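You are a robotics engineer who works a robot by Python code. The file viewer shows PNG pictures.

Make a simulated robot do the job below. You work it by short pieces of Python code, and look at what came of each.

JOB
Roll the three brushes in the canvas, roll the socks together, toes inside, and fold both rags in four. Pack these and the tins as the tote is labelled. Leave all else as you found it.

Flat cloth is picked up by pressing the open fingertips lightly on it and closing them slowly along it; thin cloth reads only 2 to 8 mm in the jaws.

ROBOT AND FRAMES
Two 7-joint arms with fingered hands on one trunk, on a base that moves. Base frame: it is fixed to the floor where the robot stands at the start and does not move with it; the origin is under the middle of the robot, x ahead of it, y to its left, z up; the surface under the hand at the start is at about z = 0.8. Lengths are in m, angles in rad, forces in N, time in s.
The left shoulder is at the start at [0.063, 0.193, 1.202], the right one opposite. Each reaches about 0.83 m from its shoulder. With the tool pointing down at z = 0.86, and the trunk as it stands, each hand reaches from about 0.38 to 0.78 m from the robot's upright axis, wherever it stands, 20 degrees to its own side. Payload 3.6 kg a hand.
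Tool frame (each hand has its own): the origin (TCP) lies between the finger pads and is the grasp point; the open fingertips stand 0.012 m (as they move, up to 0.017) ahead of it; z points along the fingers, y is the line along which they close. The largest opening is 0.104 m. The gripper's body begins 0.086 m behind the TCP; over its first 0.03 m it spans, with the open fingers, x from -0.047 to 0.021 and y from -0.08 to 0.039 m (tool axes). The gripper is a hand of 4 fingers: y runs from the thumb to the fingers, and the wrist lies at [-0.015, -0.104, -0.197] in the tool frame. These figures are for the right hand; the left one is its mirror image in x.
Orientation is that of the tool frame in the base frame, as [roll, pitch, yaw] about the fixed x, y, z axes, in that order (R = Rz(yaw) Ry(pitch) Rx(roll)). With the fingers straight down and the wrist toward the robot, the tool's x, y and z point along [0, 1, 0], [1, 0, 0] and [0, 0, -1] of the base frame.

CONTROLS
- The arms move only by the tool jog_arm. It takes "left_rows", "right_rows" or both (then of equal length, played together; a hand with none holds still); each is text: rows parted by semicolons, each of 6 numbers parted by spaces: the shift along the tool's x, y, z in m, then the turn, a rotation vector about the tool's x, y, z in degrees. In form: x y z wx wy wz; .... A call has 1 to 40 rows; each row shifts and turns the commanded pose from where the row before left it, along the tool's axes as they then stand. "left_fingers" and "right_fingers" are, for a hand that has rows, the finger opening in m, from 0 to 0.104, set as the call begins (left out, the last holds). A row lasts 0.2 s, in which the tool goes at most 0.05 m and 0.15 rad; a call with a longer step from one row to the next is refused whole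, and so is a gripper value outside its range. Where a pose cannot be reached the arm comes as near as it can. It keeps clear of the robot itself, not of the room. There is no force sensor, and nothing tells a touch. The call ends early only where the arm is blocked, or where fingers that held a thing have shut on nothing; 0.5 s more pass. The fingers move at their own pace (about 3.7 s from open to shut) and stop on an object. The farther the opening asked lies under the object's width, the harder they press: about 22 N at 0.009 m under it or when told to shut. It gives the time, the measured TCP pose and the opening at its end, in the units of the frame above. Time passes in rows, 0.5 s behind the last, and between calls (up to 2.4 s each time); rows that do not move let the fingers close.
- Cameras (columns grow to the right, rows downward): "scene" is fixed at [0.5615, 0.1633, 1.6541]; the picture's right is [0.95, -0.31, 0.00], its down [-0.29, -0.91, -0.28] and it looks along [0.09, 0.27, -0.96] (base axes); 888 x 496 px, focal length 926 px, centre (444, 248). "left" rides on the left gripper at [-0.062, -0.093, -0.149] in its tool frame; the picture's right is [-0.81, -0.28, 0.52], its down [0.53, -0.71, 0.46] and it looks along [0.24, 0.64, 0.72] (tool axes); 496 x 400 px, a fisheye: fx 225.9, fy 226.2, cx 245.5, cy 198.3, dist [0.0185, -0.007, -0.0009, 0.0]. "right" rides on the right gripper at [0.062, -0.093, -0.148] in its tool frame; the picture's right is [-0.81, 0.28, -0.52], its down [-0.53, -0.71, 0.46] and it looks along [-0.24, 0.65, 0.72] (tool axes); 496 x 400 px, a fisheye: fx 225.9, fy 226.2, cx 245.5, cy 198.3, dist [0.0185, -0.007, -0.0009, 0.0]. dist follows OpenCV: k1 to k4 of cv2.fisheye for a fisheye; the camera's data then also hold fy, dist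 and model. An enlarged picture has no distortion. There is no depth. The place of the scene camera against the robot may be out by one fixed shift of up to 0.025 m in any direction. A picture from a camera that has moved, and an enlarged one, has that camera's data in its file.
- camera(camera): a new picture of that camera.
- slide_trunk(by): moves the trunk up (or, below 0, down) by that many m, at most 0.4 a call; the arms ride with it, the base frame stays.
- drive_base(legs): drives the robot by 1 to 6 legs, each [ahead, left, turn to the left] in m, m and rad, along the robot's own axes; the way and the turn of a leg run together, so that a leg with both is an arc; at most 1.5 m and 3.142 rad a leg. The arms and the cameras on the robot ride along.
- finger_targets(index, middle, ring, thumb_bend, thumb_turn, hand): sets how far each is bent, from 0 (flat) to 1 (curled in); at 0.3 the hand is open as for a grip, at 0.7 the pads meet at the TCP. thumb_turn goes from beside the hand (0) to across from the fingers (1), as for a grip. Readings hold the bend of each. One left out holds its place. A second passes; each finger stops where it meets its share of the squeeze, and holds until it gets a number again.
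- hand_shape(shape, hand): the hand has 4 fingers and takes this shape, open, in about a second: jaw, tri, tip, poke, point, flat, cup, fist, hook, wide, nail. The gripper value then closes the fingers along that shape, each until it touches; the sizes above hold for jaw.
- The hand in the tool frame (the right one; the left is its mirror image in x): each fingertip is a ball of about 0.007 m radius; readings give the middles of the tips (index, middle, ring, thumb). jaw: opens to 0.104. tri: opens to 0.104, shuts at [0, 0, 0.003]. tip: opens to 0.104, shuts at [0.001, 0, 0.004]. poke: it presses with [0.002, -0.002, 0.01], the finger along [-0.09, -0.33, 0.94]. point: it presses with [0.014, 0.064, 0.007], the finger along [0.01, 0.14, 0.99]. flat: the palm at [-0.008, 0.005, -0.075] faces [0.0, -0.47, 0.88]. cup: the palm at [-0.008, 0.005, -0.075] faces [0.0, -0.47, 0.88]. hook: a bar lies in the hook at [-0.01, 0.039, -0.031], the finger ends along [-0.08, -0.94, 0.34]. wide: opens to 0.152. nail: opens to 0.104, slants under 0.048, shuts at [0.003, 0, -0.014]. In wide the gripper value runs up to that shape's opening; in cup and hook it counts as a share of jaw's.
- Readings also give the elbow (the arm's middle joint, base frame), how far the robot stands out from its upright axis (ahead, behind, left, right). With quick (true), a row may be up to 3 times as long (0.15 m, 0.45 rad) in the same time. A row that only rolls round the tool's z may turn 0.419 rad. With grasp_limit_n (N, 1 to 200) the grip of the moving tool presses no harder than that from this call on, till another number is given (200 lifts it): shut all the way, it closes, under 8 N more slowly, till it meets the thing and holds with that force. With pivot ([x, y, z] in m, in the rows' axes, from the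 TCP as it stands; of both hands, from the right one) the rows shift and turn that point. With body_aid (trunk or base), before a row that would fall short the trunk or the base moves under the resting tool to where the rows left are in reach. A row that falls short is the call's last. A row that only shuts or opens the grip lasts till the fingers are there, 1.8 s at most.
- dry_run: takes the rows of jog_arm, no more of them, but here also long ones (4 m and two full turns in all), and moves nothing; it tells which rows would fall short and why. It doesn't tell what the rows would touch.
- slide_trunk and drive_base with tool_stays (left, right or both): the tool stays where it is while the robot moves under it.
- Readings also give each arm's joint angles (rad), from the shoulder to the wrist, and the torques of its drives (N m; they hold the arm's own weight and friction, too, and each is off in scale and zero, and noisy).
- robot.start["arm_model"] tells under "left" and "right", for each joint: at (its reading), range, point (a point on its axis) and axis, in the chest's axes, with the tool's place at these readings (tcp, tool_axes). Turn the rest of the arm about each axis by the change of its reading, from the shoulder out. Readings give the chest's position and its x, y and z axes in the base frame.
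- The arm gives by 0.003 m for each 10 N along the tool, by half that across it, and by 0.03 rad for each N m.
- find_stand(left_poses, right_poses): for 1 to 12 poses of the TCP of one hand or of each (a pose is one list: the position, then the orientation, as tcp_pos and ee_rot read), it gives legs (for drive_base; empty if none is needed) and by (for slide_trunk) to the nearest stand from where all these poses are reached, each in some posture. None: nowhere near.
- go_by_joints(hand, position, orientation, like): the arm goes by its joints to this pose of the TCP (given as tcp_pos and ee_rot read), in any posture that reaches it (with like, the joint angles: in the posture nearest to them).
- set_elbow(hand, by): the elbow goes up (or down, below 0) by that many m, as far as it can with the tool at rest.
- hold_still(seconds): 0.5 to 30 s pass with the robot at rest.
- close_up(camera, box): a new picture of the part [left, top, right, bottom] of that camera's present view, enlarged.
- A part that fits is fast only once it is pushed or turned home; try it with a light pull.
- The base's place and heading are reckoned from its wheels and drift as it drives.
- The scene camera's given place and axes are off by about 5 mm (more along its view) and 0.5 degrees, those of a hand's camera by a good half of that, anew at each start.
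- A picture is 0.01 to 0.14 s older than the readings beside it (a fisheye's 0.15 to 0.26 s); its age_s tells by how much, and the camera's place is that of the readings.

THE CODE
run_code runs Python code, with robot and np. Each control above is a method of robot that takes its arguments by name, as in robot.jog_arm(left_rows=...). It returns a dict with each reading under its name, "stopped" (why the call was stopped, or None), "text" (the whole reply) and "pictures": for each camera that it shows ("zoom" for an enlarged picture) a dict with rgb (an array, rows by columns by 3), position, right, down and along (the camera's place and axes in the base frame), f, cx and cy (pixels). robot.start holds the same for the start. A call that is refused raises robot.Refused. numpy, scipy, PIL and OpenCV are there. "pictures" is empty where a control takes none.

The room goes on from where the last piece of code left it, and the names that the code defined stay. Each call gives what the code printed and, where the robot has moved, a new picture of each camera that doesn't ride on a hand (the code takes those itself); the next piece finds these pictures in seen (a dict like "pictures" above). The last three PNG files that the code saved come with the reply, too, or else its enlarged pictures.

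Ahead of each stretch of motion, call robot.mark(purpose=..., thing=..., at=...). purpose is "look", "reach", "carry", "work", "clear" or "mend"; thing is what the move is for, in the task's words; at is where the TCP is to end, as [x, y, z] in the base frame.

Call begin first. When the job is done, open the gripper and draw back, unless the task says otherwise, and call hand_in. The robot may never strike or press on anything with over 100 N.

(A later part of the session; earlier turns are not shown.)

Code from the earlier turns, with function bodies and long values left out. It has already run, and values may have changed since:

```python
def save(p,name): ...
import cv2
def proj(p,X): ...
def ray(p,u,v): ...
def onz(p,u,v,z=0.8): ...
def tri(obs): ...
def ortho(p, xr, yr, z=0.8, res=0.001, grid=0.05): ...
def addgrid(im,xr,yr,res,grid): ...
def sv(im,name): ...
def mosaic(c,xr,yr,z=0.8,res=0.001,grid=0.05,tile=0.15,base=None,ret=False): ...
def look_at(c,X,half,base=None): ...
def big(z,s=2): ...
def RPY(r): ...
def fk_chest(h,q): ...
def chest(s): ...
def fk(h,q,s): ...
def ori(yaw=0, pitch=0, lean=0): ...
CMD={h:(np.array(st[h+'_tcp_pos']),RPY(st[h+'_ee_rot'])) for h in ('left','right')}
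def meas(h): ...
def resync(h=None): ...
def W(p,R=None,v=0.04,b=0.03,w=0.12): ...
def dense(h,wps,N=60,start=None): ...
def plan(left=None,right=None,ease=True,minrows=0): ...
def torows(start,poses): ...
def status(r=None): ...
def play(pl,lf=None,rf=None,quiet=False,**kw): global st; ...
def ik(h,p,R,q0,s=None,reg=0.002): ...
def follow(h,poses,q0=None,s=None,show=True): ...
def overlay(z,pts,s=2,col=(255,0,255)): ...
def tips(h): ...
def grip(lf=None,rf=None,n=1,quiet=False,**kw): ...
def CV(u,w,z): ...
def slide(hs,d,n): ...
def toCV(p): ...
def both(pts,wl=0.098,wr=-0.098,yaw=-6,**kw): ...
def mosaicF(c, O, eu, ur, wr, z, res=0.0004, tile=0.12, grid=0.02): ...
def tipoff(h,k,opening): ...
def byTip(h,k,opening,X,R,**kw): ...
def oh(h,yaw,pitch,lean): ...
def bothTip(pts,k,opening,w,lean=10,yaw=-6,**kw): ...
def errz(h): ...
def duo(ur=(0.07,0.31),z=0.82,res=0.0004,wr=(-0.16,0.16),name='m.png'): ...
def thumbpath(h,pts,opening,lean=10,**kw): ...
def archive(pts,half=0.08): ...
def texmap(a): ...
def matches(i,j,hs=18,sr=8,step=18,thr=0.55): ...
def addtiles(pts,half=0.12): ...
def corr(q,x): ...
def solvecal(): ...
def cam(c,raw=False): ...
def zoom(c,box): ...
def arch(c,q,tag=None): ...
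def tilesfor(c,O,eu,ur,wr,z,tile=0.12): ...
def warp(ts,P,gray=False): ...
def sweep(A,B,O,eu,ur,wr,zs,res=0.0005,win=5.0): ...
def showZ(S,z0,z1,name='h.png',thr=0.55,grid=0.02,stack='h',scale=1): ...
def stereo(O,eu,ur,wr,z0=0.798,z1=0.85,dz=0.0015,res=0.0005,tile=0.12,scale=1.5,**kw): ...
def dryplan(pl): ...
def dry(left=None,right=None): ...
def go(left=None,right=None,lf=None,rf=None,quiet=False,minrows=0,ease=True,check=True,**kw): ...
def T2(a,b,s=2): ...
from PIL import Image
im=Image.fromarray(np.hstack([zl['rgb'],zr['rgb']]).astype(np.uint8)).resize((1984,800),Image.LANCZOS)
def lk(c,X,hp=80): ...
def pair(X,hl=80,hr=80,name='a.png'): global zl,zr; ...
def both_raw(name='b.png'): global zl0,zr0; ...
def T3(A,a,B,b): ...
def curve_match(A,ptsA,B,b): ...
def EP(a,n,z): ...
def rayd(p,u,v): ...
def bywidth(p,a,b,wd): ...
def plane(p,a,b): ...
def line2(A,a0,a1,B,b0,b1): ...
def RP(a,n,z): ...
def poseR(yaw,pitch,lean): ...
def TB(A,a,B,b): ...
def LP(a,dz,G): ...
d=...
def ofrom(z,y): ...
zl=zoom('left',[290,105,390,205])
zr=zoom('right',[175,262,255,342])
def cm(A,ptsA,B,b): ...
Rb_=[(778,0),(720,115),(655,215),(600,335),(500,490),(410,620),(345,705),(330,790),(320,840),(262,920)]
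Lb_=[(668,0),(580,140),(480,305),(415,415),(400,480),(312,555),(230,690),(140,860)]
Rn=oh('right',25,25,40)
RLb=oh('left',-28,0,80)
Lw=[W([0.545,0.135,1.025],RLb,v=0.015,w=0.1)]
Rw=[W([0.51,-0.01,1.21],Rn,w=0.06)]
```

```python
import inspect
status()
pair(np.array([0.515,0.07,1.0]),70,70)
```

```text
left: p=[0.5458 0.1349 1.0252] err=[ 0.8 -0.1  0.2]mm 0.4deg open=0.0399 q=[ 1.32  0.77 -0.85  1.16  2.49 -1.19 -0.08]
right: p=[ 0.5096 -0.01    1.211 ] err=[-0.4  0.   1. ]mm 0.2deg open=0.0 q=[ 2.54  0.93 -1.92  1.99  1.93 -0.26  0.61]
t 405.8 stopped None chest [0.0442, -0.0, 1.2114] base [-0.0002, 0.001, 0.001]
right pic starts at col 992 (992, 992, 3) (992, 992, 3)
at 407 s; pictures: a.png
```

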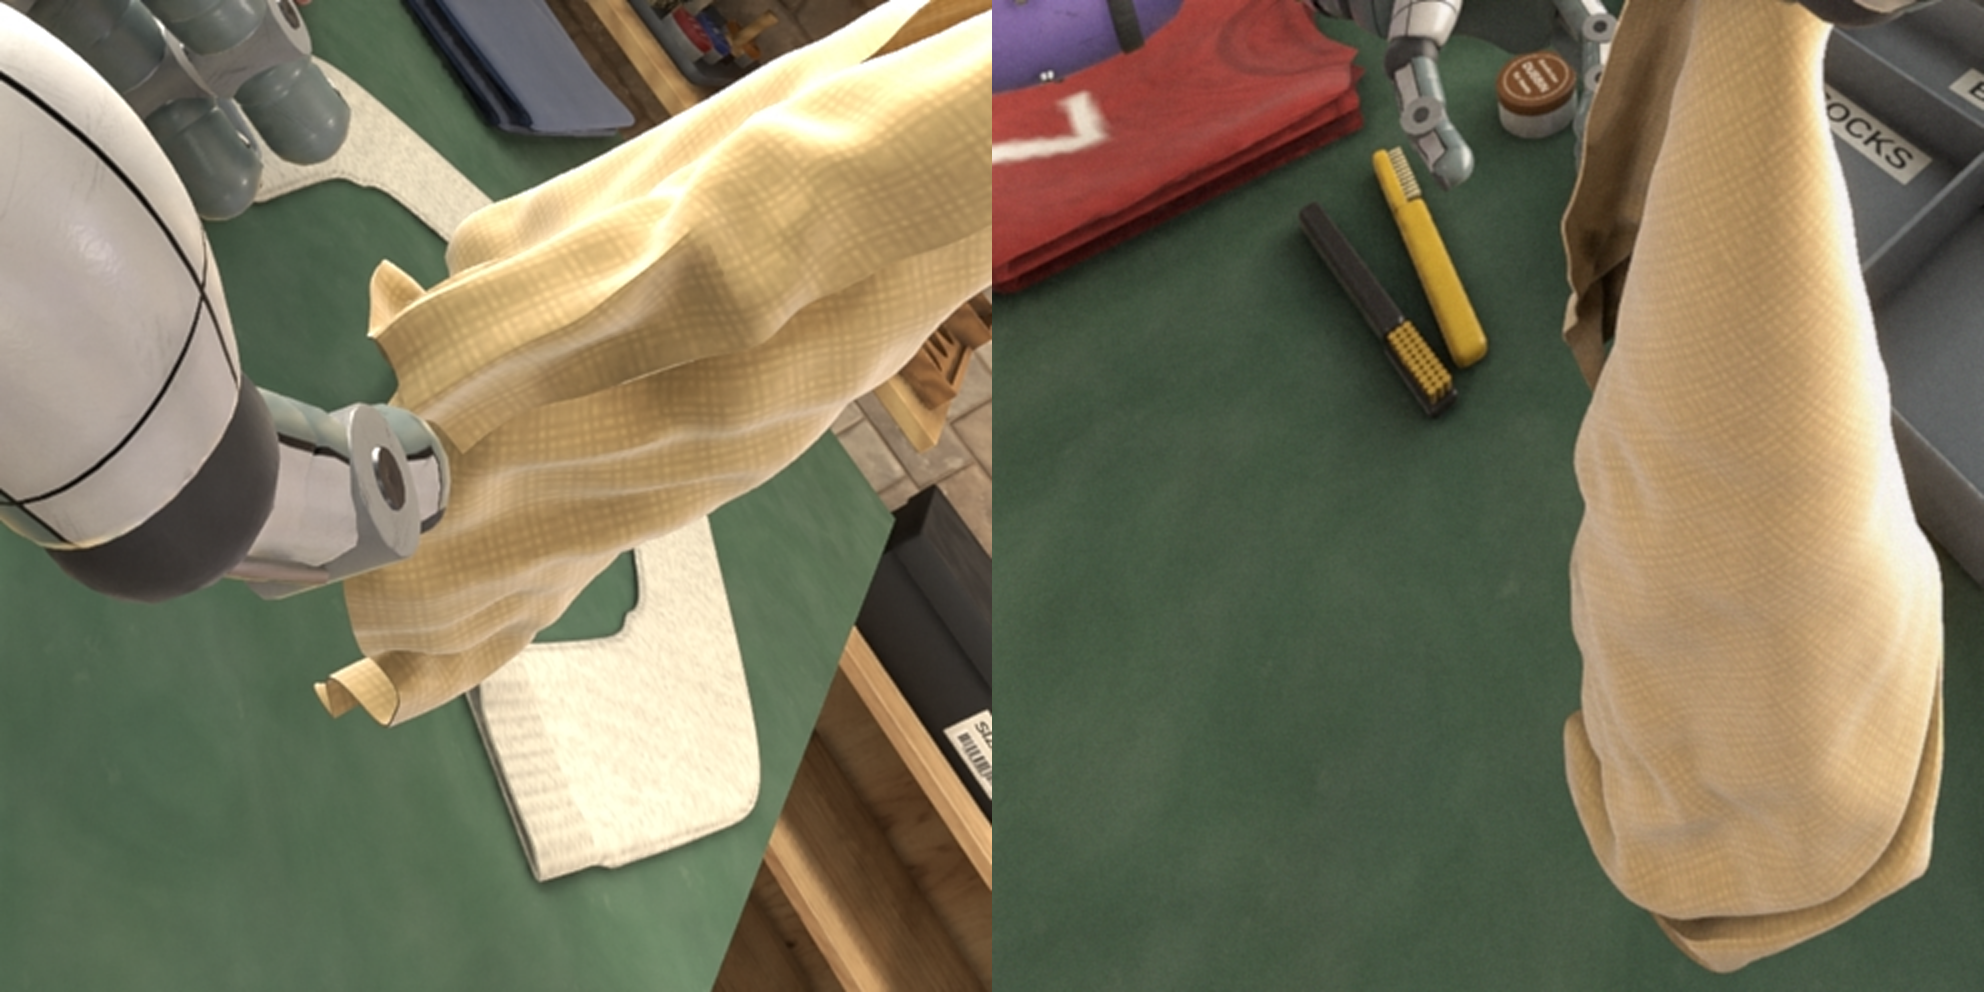

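```python
pair(np.array([0.52,0.065,1.0]),35,25)
for X in [(0.515,0.07,1.0),(0.5,0.05,0.988)]:
    print(np.ravel(proj(zl,np.array(X)))*2,np.ravel(proj(zr,np.array(X)))*2)
print(np.round(tips('left'),3))
```

```text
right pic starts at col 992 (992, 992, 3) (992, 992, 3)
[497.93782718 532.29161811] [463.67851758 452.86554464]
[569.84384726 677.19081516] [474.90334579 772.37537458]
[[0.568 0.118 1.03 ]
 [0.569 0.121 1.014]
 [0.573 0.126 0.999]
 [0.52  0.145 1.024]]
at 407 s; pictures: a.png
```

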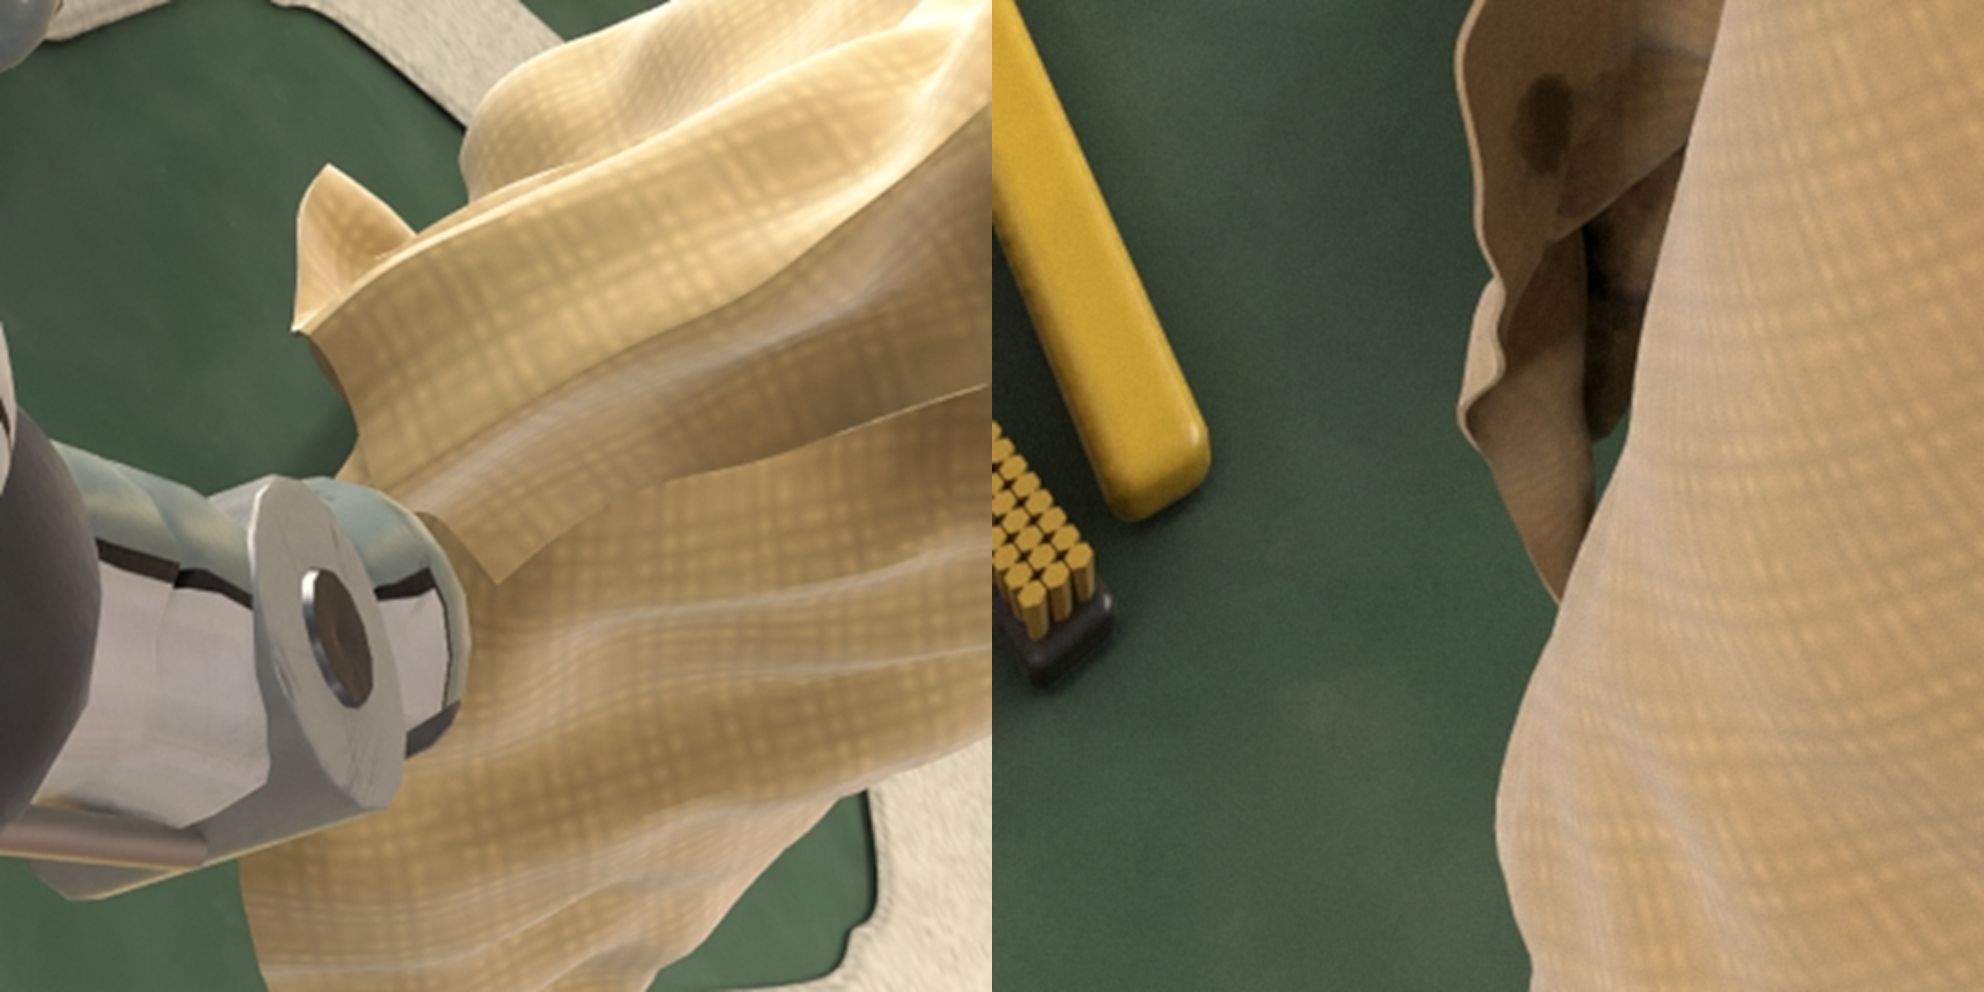

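```python
print('crease end',TB(zl,(295,330),zr,(470,415)))
print('B',TB(zl,(497,583),zr,(570,605)))
print('tab',TB(zl,(330,167),zr,(610,440)))
# crease curve in right picture
cur=[(470,415),(490,395),(508,360),(503,320),(505,285),(487,230),(480,150),(467,60),(485,0)]
for b in [(295,330),(340,295),(400,255),(500,205),(600,165),(700,118),(800,65)]:
    try: print(b,cm(zr,cur,zl,b))
    except Exception as e: print(e)
```

```text
crease end (array([0.5297, 0.0767, 0.9946]), array([0.0089, 0.0089]))
B (array([0.5133, 0.0546, 0.9905]), array([0.0028, 0.0028]))
tab (array([0.5389, 0.062 , 0.998 ]), array([0.0105, 0.0105]))
(295, 330) (0.0, array([0.5371, 0.0953, 1.0076]), array([477., 128.]))
(340, 295) (0.0, array([0.5373, 0.096 , 1.0129]), array([471.,  90.]))
(400, 255) (0.0, array([0.5371, 0.0957, 1.0189]), array([468.,  55.]))
(500, 205) (0.0, array([0.5359, 0.0922, 1.0265]), array([476.,  30.]))
(600, 165) (0.0, array([0.5342, 0.0885, 1.0336]), array([481.,  13.]))
(700, 118) (0.001, array([0.5324, 0.0844, 1.0407]), array([485.,   0.]))
(800, 65) (0.0036, array([0.5303, 0.0795, 1.0476]), array([485.,   0.]))
at 407 s; pictures: none, as the robot has not moved
```

```python
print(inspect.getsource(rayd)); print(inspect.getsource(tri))
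zlk=zl
zr=lk('right',np.array([0.53,0.08,1.02]),40)
from PIL import ImageDraw
im=big(zr); d=ImageDraw.Draw(im)
for b,col in [((295,330),'red'),((497,583),'cyan'),((330,167),'lime')]:
    r=np.ravel(rayd(zlk,b[0]/2,b[1]/2)); r=r/np.linalg.norm(r)
    o=np.array(zlk['position'])
    pts=[o+r*s for s in np.arange(0.17,0.30,0.01)]
    uv=[np.ravel(proj(zr,p))*2 for p in pts]
    for u,s in zip(uv,np.arange(0.17,0.30,0.01)):
        d.ellipse([u[0]-3,u[1]-3,u[0]+3,u[1]+3],fill=col); d.text((u[0]+5,u[1]),'%.2f'%s,fill=col)
im.save('a.png')
```

```text
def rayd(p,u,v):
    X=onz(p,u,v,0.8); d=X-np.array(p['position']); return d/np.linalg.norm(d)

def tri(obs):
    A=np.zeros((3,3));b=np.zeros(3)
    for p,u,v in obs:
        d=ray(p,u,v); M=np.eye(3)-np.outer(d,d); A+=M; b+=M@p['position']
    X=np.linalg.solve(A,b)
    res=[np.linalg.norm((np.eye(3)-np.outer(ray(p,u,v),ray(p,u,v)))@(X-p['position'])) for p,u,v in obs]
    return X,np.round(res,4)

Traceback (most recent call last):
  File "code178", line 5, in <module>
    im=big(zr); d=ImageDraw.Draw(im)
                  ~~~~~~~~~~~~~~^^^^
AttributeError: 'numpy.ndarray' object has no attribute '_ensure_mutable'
at 407 s; pictures: 1332_zoom.png
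```

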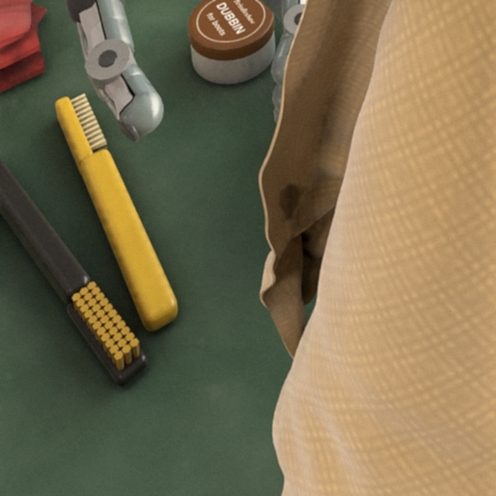

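```python
def epi(A,pts,B,srange,name='a.png'):
    im=Image.fromarray(np.array(big(B))[...,:3].astype(np.uint8)); d=ImageDraw.Draw(im)
    cols=['red','cyan','lime','magenta','white','blue']
    for b,col in zip(pts,cols):
        r=ray(A,b[0]/2,b[1]/2); o=np.array(A['position'])
        for s in srange:
            u=np.ravel(proj(B,o+r*s))*2
            d.ellipse([u[0]-3,u[1]-3,u[0]+3,u[1]+3],fill=col); d.text((u[0]+5,u[1]),'%.2f'%s,fill=col)
    im.save(name)
epi(zlk,[(295,330),(497,583),(330,167),(990,385),(700,118)],zr,np.arange(0.17,0.30,0.01))
```

```text
at 407 s; pictures: a.png
```

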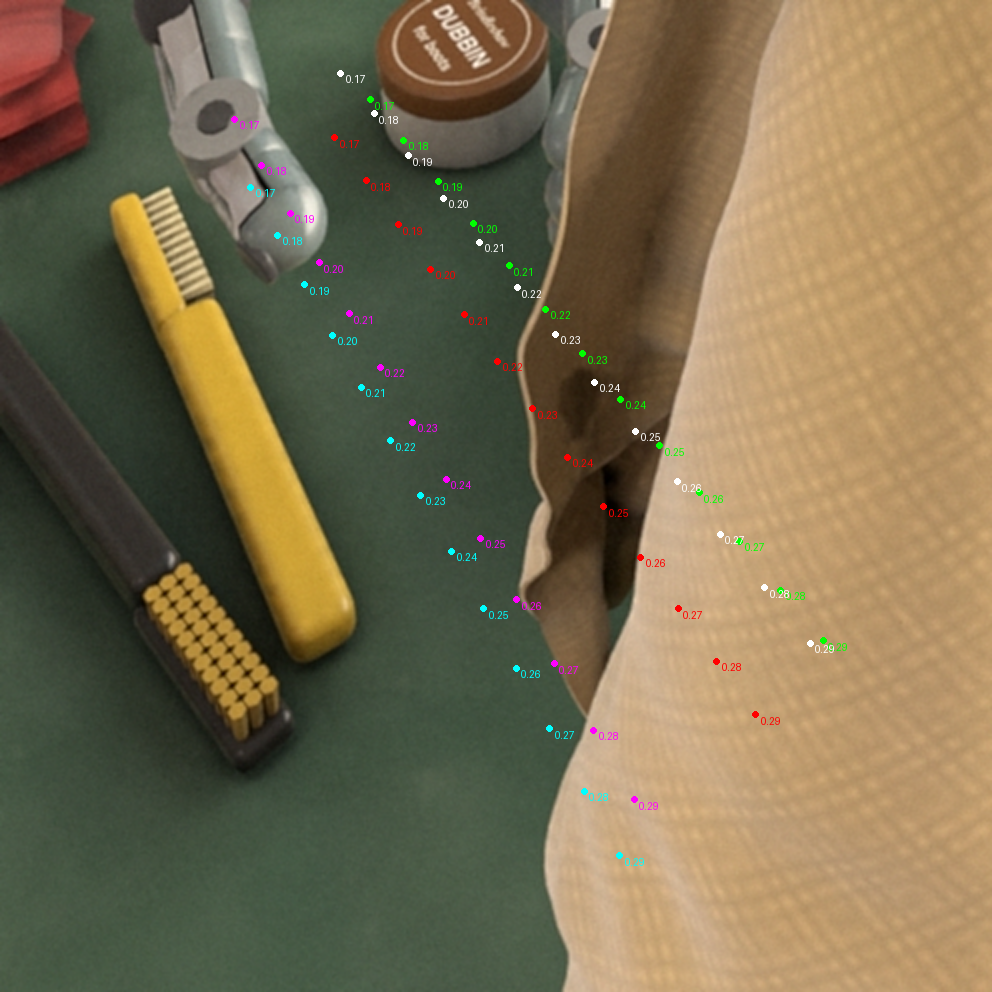

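```python
p,R=CMD['left']
print(np.round(R,2))
tgt=np.array([0.540,0.112,1.025])
robot.mark(purpose='reach',thing='canvas corner',at=list(tgt))
go(left=[W(tgt,R,v=0.02)],lf=0.04)
zl=lk('left',np.array([0.525,0.075,1.0]),38)
Image.fromarray(np.hstack([np.array(big(zlk))[...,:3],np.array(big(zl))[...,:3]]).astype(np.uint8)).save('a.png')
```

```text
[[ 0.08  0.88 -0.46]
 [ 0.15 -0.47 -0.87]
 [-0.98 -0.   -0.17]]
left: p=[0.5408 0.1113 1.0256] err=[ 0.8 -0.7  0.6]mm 0.4deg open=0.0399 q=[ 1.3   0.76 -0.85  1.24  2.46 -1.12 -0.04]
right: p=[ 0.5096 -0.01    1.211 ] err=[-0.4  0.   1. ]mm 0.2deg open=0.0 q=[ 2.54  0.93 -1.92  1.99  1.93 -0.26  0.61]
t 407.4 stopped None chest [0.0442, -0.0, 1.2114] base [-0.0002, 0.001, 0.001]
at 408 s; pictures: scene, a.png
```

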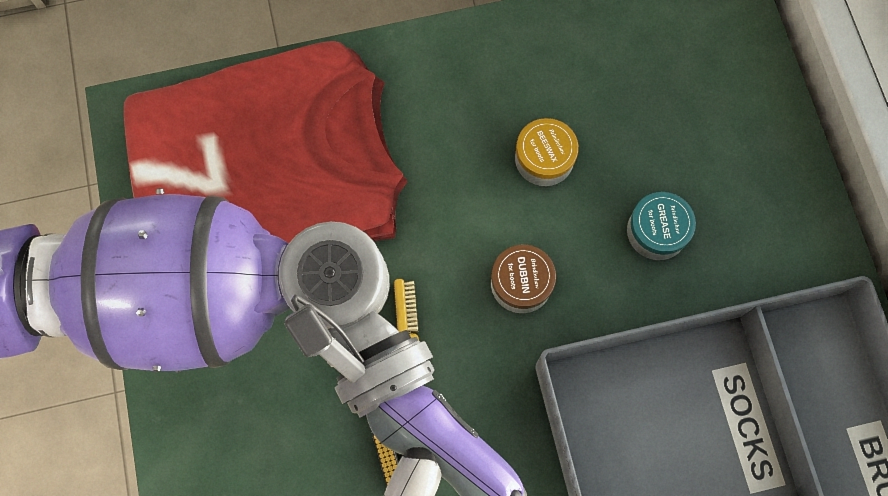

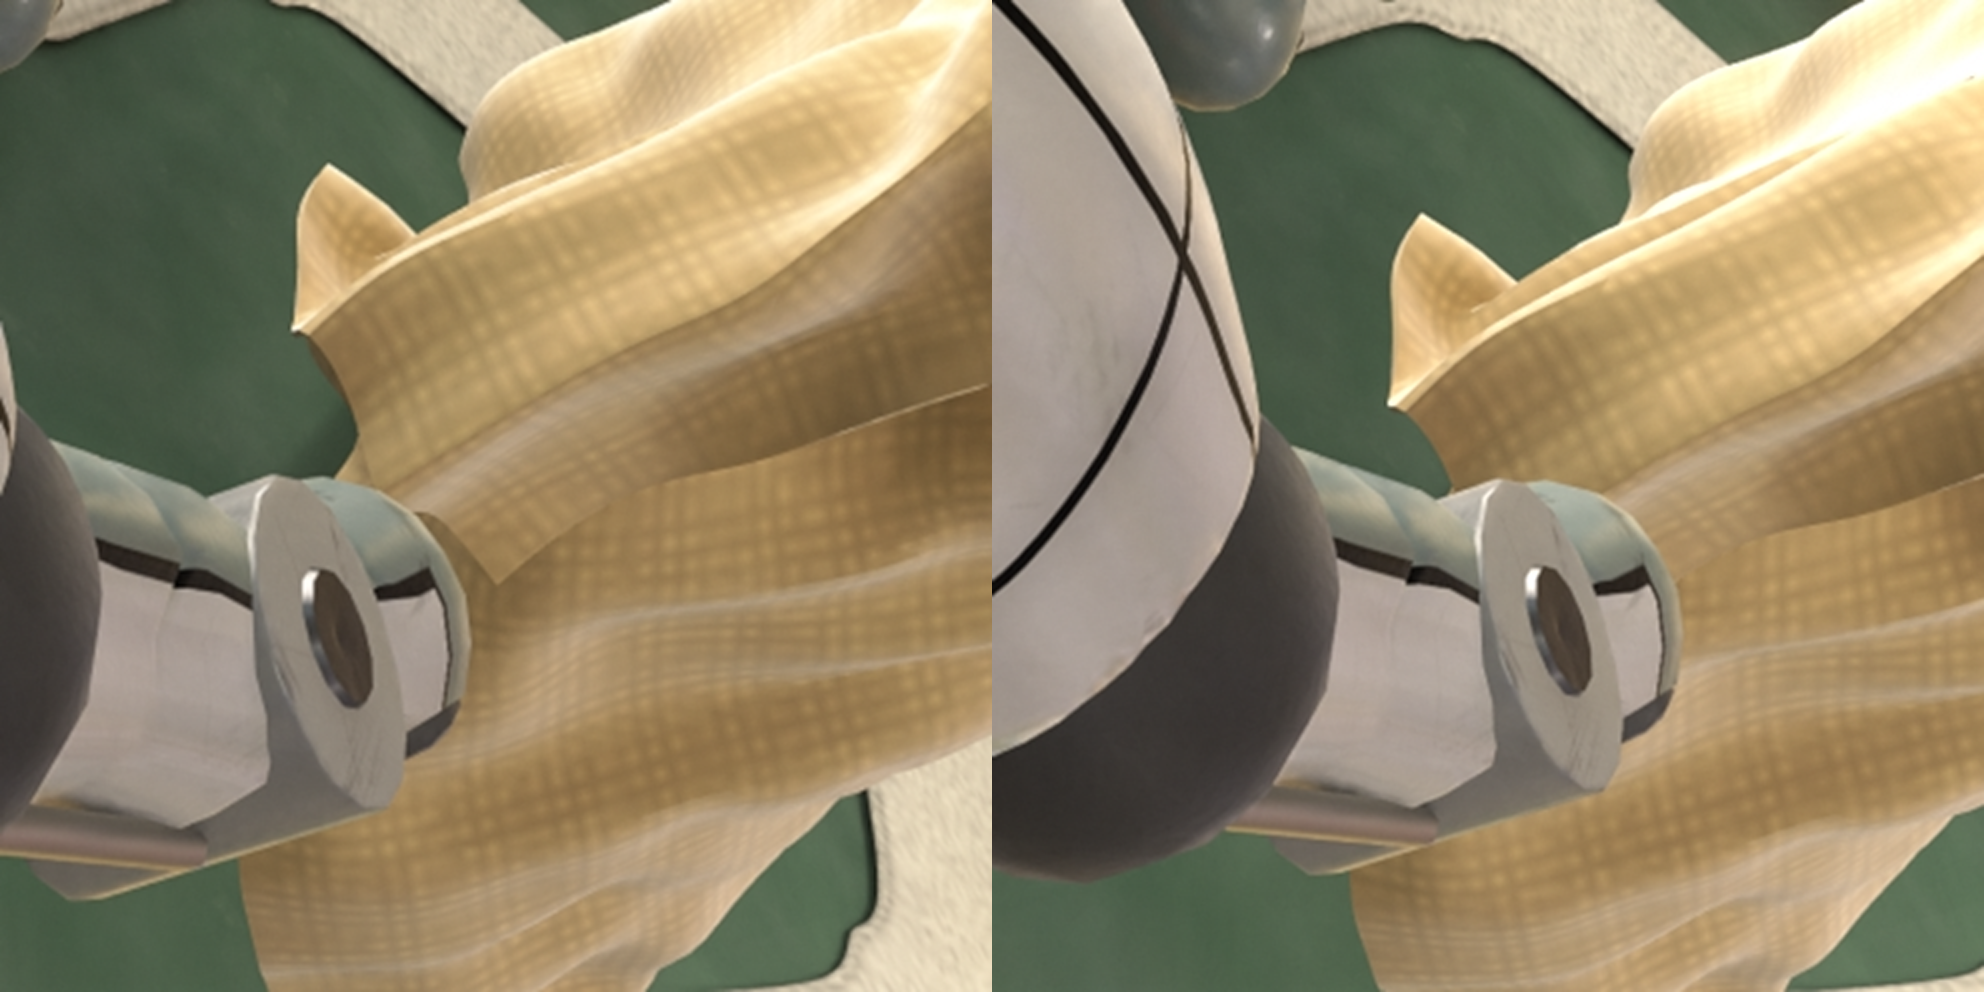

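```python
print('crease end',TB(zlk,(295,330),zl,(1389-992,403)))
print('tab',TB(zlk,(330,167),zl,(1423-992,215)))
print('ridge',TB(zlk,(740,300),zl,(1835-992,357)))
print('sock corner',TB(zlk,(862,793),zl,(1984-992-35,815)), TB(zlk,(848,932),zl,(1984-992-35,955)))
# dense SIFT matching
def sift3(A,B,n=400):
    s=cv2.SIFT_create(contrastThreshold=0.01)
    a=cv2.cvtColor(A['rgb'].astype(np.uint8),cv2.COLOR_RGB2GRAY); b=cv2.cvtColor(B['rgb'].astype(np.uint8),cv2.COLOR_RGB2GRAY)
    ka,da=s.detectAndCompute(a,None); kb,db=s.detectAndCompute(b,None)
    m=cv2.BFMatcher().knnMatch(da,db,k=2); out=[]
    for x,y in m:
        if x.distance<0.7*y.distance:
            pa=ka[x.queryIdx].pt; pb=kb[x.trainIdx].pt
            X,e=tri([(A,*pa),(B,*pb)]); out.append((np.round(np.array(pa)*2),np.round(X,4),e.sum()))
    return out
for o in sift3(zlk,zl):
    if o[2]<0.002: print(o)
```

```text
.0006))
(array([447.,  43.]), array([ 0.6059, -0.4783,  0.8002]), np.float64(0.0002))
(array([451.,  25.]), array([ 0.61  , -0.4843,  0.8021]), np.float64(0.0002))
(array([451., 100.]), array([ 0.5904, -0.4584,  0.7995]), np.float64(0.0))
(array([452.,  39.]), array([ 0.6063, -0.4821,  0.8007]), np.float64(0.0))
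(array([454., 846.]), array([0.4876, 0.0144, 0.9474]), np.float64(0.0006))
(array([454., 846.]), array([0.4876, 0.0144, 0.9474]), np.float64(0.0006))
(array([454.,  83.]), array([ 0.5943, -0.4663,  0.7999]), np.float64(0.0))
(array([457., 311.]), array([ 0.5573, -1.2421,  0.4025]), np.float64(0.0008))
(array([463.,  36.]), array([ 0.6053, -0.4837,  0.8036]), np.float64(0.0004))
(array([467.,  31.]), array([ 0.6075, -0.503 ,  0.7979]), np.float64(0.0))
(array([468., 133.]), array([ 0.5722, -0.3356,  0.8498]), np.float64(0.0018))
(array([472.,  28.]), array([ 0.6085, -0.5146,  0.7952]), np.float64(0.0002))
(array([473., 816.]), array([0.4891, 0.014 , 0.9511]), np.float64(0.0006))
(array([477., 761.]), array([0.565 , 0.6097, 1.288 ]), np.float64(0.0016))
(array([485.,  15.]), array([ 0.611 , -0.5321,  0.7942]), np.float64(0.0))
(array([495.,   9.]), array([ 0.6106, -0.5314,  0.7983]), np.float64(0.0))
(array([496., 102.]), array([ 0.5751, -0.3491,  0.8545]), np.float64(0.0014))
(array([506.,  12.]), array([ 0.6078, -0.5294,  0.8014]), np.float64(0.0002))
(array([510., 903.]), array([ 0.4772, -0.0036,  0.9391]), np.float64(0.0))
(array([511., 101.]), array([ 0.5622, -0.1963,  0.9181]), np.float64(0.0008))
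(array([521., 953.]), array([ 0.4671, -0.0321,  0.92  ]), np.float64(0.0004))
(array([529.,  24.]), array([ 0.6018, -0.5407,  0.8013]), np.float64(0.0002))
(array([537., 944.]), array([ 0.4648, -0.0446,  0.9154]), np.float64(0.0004))
(array([537., 944.]), array([ 0.4648, -0.0446,  0.9154]), np.float64(0.0004))
(array([555., 927.]), array([ 0.4668, -0.038 ,  0.9227]), np.float64(0.0004))
(array([556., 937.]), array([ 0.4653, -0.0393,  0.9214]), np.float64(0.0002))
(array([567., 931.]), array([ 0.4659, -0.0366,  0.9247]), np.float64(0.0002))
(array([571., 727.]), array([0.491 , 0.0093, 0.9642]), np.float64(0.0004))
(array([576., 812.]), array([0.483 , 0.0048, 0.9568]), np.float64(0.0002))
(array([579., 935.]), array([ 0.4643, -0.0386,  0.9246]), np.float64(0.0002))
(array([582., 947.]), array([ 0.4622, -0.0434,  0.9213]), np.float64(0.0004))
(array([585., 797.]), array([0.4838, 0.0043, 0.9584]), np.float64(0.0002))
(array([587., 923.]), array([ 0.4653, -0.0381,  0.9267]), np.float64(0.0004))
(array([590., 820.]), array([0.4816, 0.0048, 0.9577]), np.float64(0.0002))
(array([591., 937.]), array([ 0.4631, -0.0408,  0.9246]), np.float64(0.0002))
(array([594., 840.]), array([0.479 , 0.0002, 0.9543]), np.float64(0.0002))
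(array([601., 939.]), array([ 0.4617, -0.0441,  0.9238]), np.float64(0.0004))
(array([601., 718.]), array([0.4897, 0.0051, 0.9656]), np.float64(0.0004))
(array([603., 766.]), array([0.4855, 0.0041, 0.9621]), np.float64(0.0002))
(array([609., 928.]), array([ 0.4623, -0.044 ,  0.9257]), np.float64(0.0002))
(array([610., 944.]), array([ 0.46  , -0.0475,  0.9227]), np.float64(0.0002))
(array([619., 774.]), array([0.4834, 0.0001, 0.9613]), np.float64(0.0002))
(array([620., 891.]), array([ 0.4666, -0.0373,  0.9335]), np.float64(0.0002))
(array([633., 757.]), array([0.4844, 0.0021, 0.9648]), np.float64(0.0002))
(array([633., 698.]), array([0.4893, 0.0009, 0.9681]), np.float64(0.0004))
(array([637., 874.]), array([ 0.4692, -0.0264,  0.9424]), np.float64(0.0002))
(array([639., 780.]), array([0.4821, 0.0019, 0.9637]), np.float64(0.0002))
(array([644., 673.]), array([0.4916, 0.0081, 0.9742]), np.float64(0.0004))
(array([647., 520.]), array([0.5059, 0.0378, 0.9975]), np.float64(0.0018))
(array([647., 765.]), array([ 0.4824, -0.0017,  0.9637]), np.float64(0.0002))
(array([652., 924.]), array([ 0.4584, -0.0533,  0.9261]), np.float64(0.0002))
(array([655., 750.]), array([ 0.4835, -0.0005,  0.9661]), np.float64(0.0002))
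(array([655., 750.]), array([ 0.4835, -0.0005,  0.9661]), np.float64(0.0002))
(array([657., 805.]), array([0.4793, 0.0035, 0.9647]), np.float64(0.0002))
(array([663., 882.]), array([ 0.4641, -0.0428,  0.9362]), np.float64(0.0004))
(array([666., 683.]), array([0.4891, 0.0029, 0.9733]), np.float64(0.0002))
(array([669., 759.]), array([0.4822, 0.0005, 0.9675]), np.float64(0.0))
(array([669., 759.]), array([0.4822, 0.0005, 0.9675]), np.float64(0.0))
(array([669., 915.]), array([ 0.4584, -0.0528,  0.9291]), np.float64(0.0002))
(array([670., 927.]), array([ 0.4555, -0.061 ,  0.924 ]), np.float64(0.0002))
(array([672., 850.]), array([ 0.4704, -0.022 ,  0.9502]), np.float64(0.0002))
(array([679., 916.]), array([ 0.4575, -0.0538,  0.9296]), np.float64(0.0002))
(array([679., 799.]), array([ 0.4775, -0.0041,  0.9635]), np.float64(0.0))
(array([680., 554.]), array([0.5015, 0.0332, 0.9963]), np.float64(0.0016))
(array([680., 528.]), array([0.5036, 0.0343, 0.9984]), np.float64(0.0016))
(array([682., 855.]), array([ 0.4695, -0.0211,  0.9515]), np.float64(0.0002))
(array([683., 767.]), array([0.4807, 0.0003, 0.9683]), np.float64(0.0002))
(array([687., 918.]), array([ 0.4563, -0.0565,  0.9291]), np.float64(0.0002))
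(array([691., 564.]), array([0.5   , 0.031 , 0.9958]), np.float64(0.0014))
(array([702., 550.]), array([0.5011, 0.0359, 0.9997]), np.float64(0.0014))
(array([704., 792.]), array([ 0.473 , -0.0261,  0.9558]), np.float64(0.0002))
(array([707., 912.]), array([ 0.4536, -0.0672,  0.9265]), np.float64(0.0002))
(array([715., 560.]), array([0.4992, 0.0303, 0.9978]), np.float64(0.0014))
(array([724., 664.]), array([0.4876, 0.0026, 0.98  ]), np.float64(0.0002))
(array([730., 625.]), array([0.4913, 0.0084, 0.9856]), np.float64(0.0004))
(array([734., 545.]), array([0.4995, 0.0295, 0.9999]), np.float64(0.0012))
(array([770., 790.]), array([ 0.4736, -0.0048,  0.9728]), np.float64(0.0002))
(array([781., 797.]), array([ 0.4714, -0.0108,  0.9707]), np.float64(0.0004))
(array([786., 521.]), array([0.4984, 0.0238, 1.0035]), np.float64(0.0008))
(array([792., 546.]), array([0.4964, 0.0258, 1.0033]), np.float64(0.0008))
(array([799., 721.]), array([ 0.4771, -0.01  ,  0.978 ]), np.float64(0.0))
(array([799., 721.]), array([ 0.4771, -0.01  ,  0.978 ]), np.float64(0.0))
(array([800., 530.]), array([0.4965, 0.0194, 1.0024]), np.float64(0.0008))
(array([804., 748.]), array([ 0.4738, -0.0148,  0.9745]), np.float64(0.0002))
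(array([804., 821.]), array([0.4896, 0.1043, 1.0244]), np.float64(0.0012))
(array([809., 632.]), array([0.4869, 0.0085, 0.9926]), np.float64(0.0))
(array([816., 692.]), array([ 0.4796, -0.0049,  0.9837]), np.float64(0.0))
(array([821., 754.]), array([ 0.4741, -0.0045,  0.9803]), np.float64(0.0002))
(array([821., 624.]), array([0.4865, 0.0051, 0.9928]), np.float64(0.0))
(array([830., 740.]), array([ 0.4743, -0.0078,  0.9806]), np.float64(0.0002))
(array([831., 704.]), array([ 0.4774, -0.0084,  0.983 ]), np.float64(0.0002))
(array([833., 613.]), array([0.4871, 0.0067, 0.9952]), np.float64(0.0))
(array([833., 631.]), array([0.4854, 0.0056, 0.9936]), np.float64(0.0))
(array([836., 763.]), array([ 0.4732, -0.0016,  0.9824]), np.float64(0.0002))
(array([837., 725.]), array([ 0.4752, -0.0083,  0.9821]), np.float64(0.0002))
(array([839., 682.]), array([ 0.4795, -0.0038,  0.9871]), np.float64(0.0))
(array([841., 510.]), array([0.4965, 0.0222, 1.0082]), np.float64(0.0006))
(array([843., 749.]), array([ 0.4729, -0.0082,  0.9811]), np.float64(0.0))
(array([844., 620.]), array([0.4861, 0.0083, 0.9965]), np.float64(0.0002))
(array([845., 602.]), array([0.4876, 0.009 , 0.9979]), np.float64(0.0))
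(array([845., 537.]), array([0.494 , 0.02  , 1.0062]), np.float64(0.0004))
(array([846., 657.]), array([ 0.4818, -0.0004,  0.9907]), np.float64(0.0002))
(array([850., 562.]), array([0.4914, 0.0168, 1.0038]), np.float64(0.0006))
(array([854., 522.]), array([0.4946, 0.0187, 1.0073]), np.float64(0.0004))
(array([856., 629.]), array([0.4843, 0.005 , 0.9957]), np.float64(0.0))
at 408 s; pictures: none, as the robot has not moved
```

```python
print('crease end',TB(zlk,(295,330),zl,(1389-992,403)))
print('tab',TB(zlk,(330,167),zl,(1423-992,215)))
print('ridge',TB(zlk,(740,300),zl,(1835-992,357)))
S=sift3(zlk,zl)
for o in S:
    u,v=o[0]
    if o[2]<0.001 and 0.98<o[1][2]<1.1 and u>300 and v<480-(u-500)*0.2 and v>330-(u-295)*0.6: print(o[0],o[1])
```

```text
crease end (array([0.5362, 0.0764, 0.9974]), array([0.0019, 0.0019]))
tab (array([0.5484, 0.0543, 0.9981]), array([0.0009, 0.0009]))
ridge (array([0.5181, 0.0566, 1.0246]), array([0.0012, 0.0012]))
at 408 s; pictures: none, as the robot has not moved
```

```python
pair(np.array([0.535,0.09,1.015]),45,35)
def marks(P,name='a.png'):
    im=Image.open(name); d=ImageDraw.Draw(im)
    cols=['red','cyan','lime','magenta','white','blue','orange','yellow']
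    for X,c in zip(P,cols*5):
        for pic,o in ((zl,0),(zr,992)):
            u=np.ravel(proj(pic,np.array(X)))*2
            d.ellipse([o+u[0]-5,u[1]-5,o+u[0]+5,u[1]+5],outline=c,width=2)
    im.save(name)
marks([(0.5362,0.0764,0.9974),(0.5484,0.0543,0.9981),(0.5181,0.0566,1.0246)]+list(tips('left')))
```

```text
right pic starts at col 992 (992, 992, 3) (992, 992, 3)
at 408 s; pictures: a.png
```

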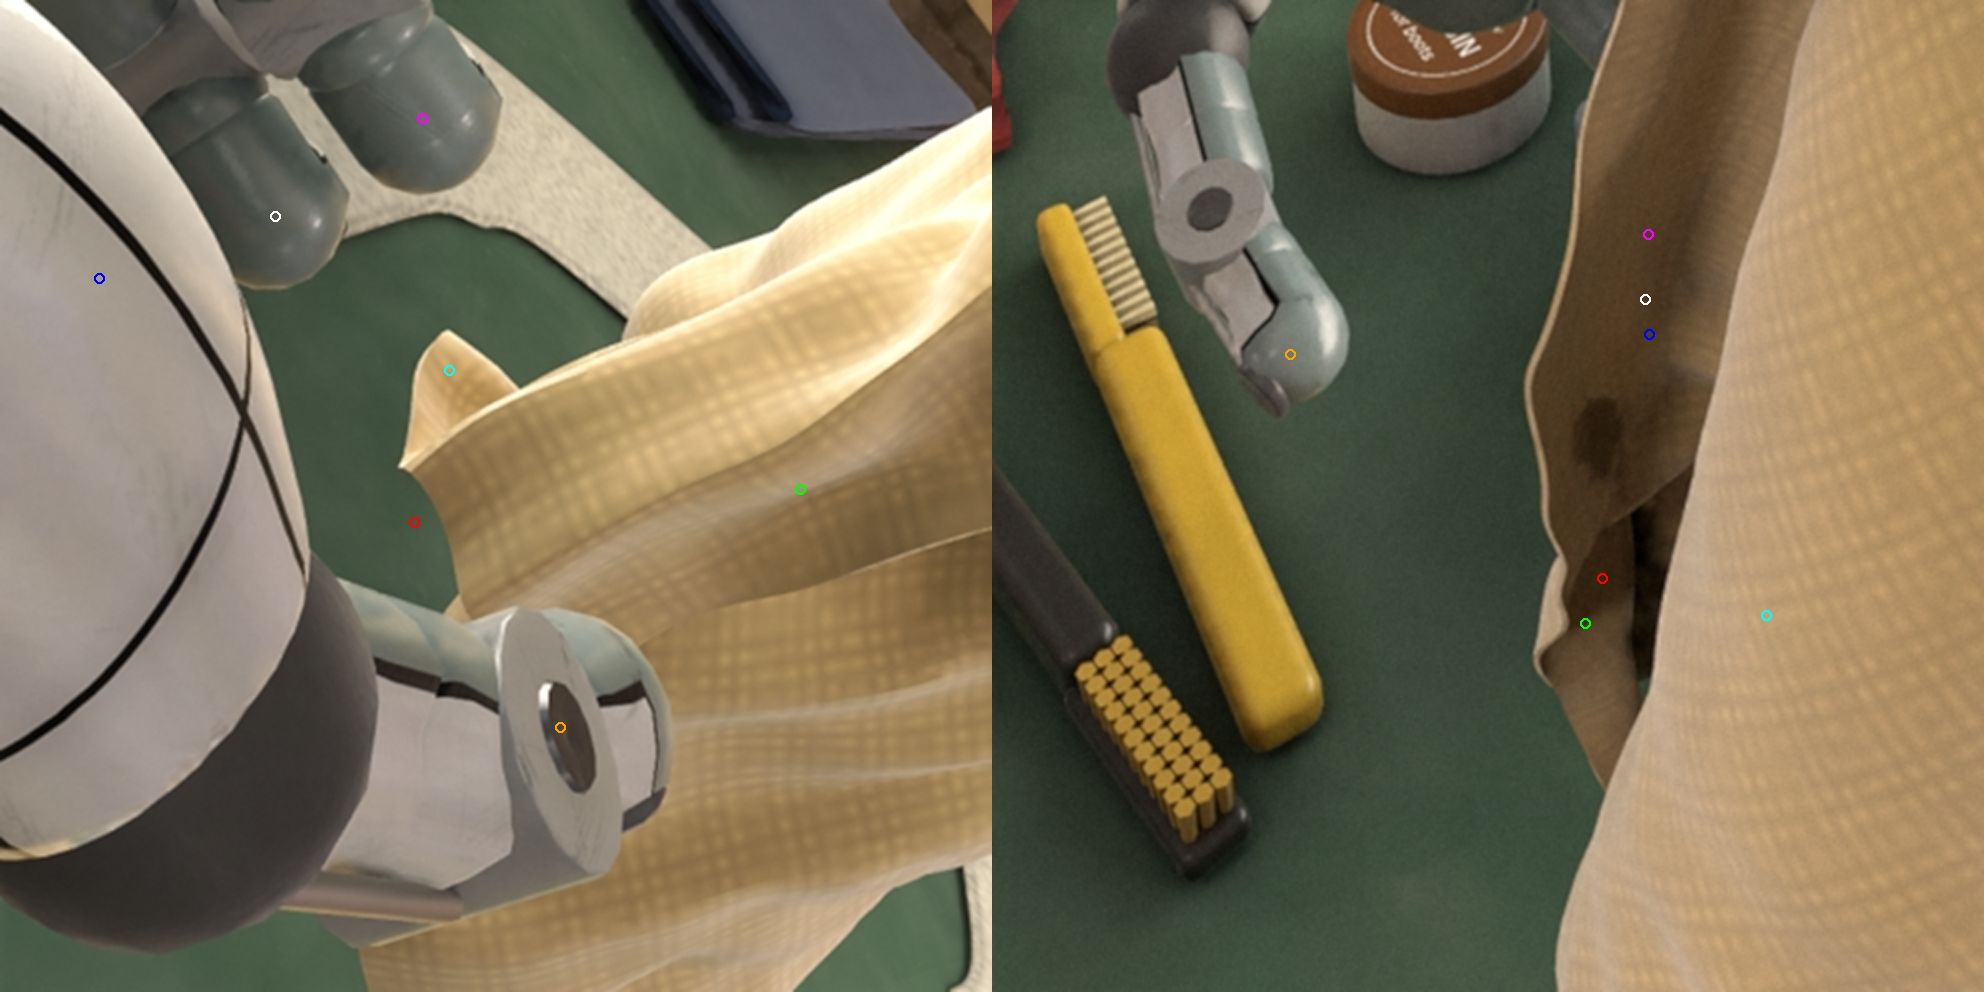

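```python
a=TB(zlk,(295,330),zl,(401,464)); b=TB(zlk,(330,167),zl,(448,331)); print(a,b)
S=sift3(zlk,zl)
for o in S:
    u,v=o[0]
    if o[2]<0.001 and 0.98<o[1][2]<1.1 and u>300 and v<520-(u-500)*0.25 and v>330-(u-295)*0.6: print(o[0],o[1])
print(np.median([o[1][2] for o in S if o[1][1]<-0.3 and 0.7<o[1][2]<0.85]))
```

```text
(array([0.5384, 0.0953, 1.0091]), array([0.0018, 0.0018])) (array([0.549 , 0.0685, 1.0065]), array([0.0016, 0.0016]))
[748. 235.] [0.5253 0.174  1.07  ]
[798. 260.] [0.5228 0.1623 1.0672]
0.8116
at 408 s; pictures: none, as the robot has not moved
```

```python
tgt=np.array([0.5325,0.0725,1.024])
robot.mark(purpose='reach',thing='canvas corner',at=list(tgt))
go(left=[W(tgt,CMD['left'][1],v=0.015)],lf=0.046)
st=robot.hold_still(seconds=0.5)
pair(np.array([0.533,0.075,1.015]),50,35)
```

```text
left: p=[0.5326 0.0719 1.0241] err=[ 0.1 -0.6  0.1]mm 0.3deg open=0.0451 q=[ 1.27  0.74 -0.86  1.34  2.42 -1.01  0.01]
right: p=[ 0.5096 -0.01    1.211 ] err=[-0.4  0.   1. ]mm 0.2deg open=0.0 q=[ 2.54  0.93 -1.92  1.99  1.93 -0.26  0.61]
t 409.5 stopped None chest [0.0442, -0.0001, 1.2114] base [-0.0002, 0.001, 0.001]
right pic starts at col 992 (992, 992, 3) (992, 992, 3)
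at 411 s; pictures: scene, a.png
```

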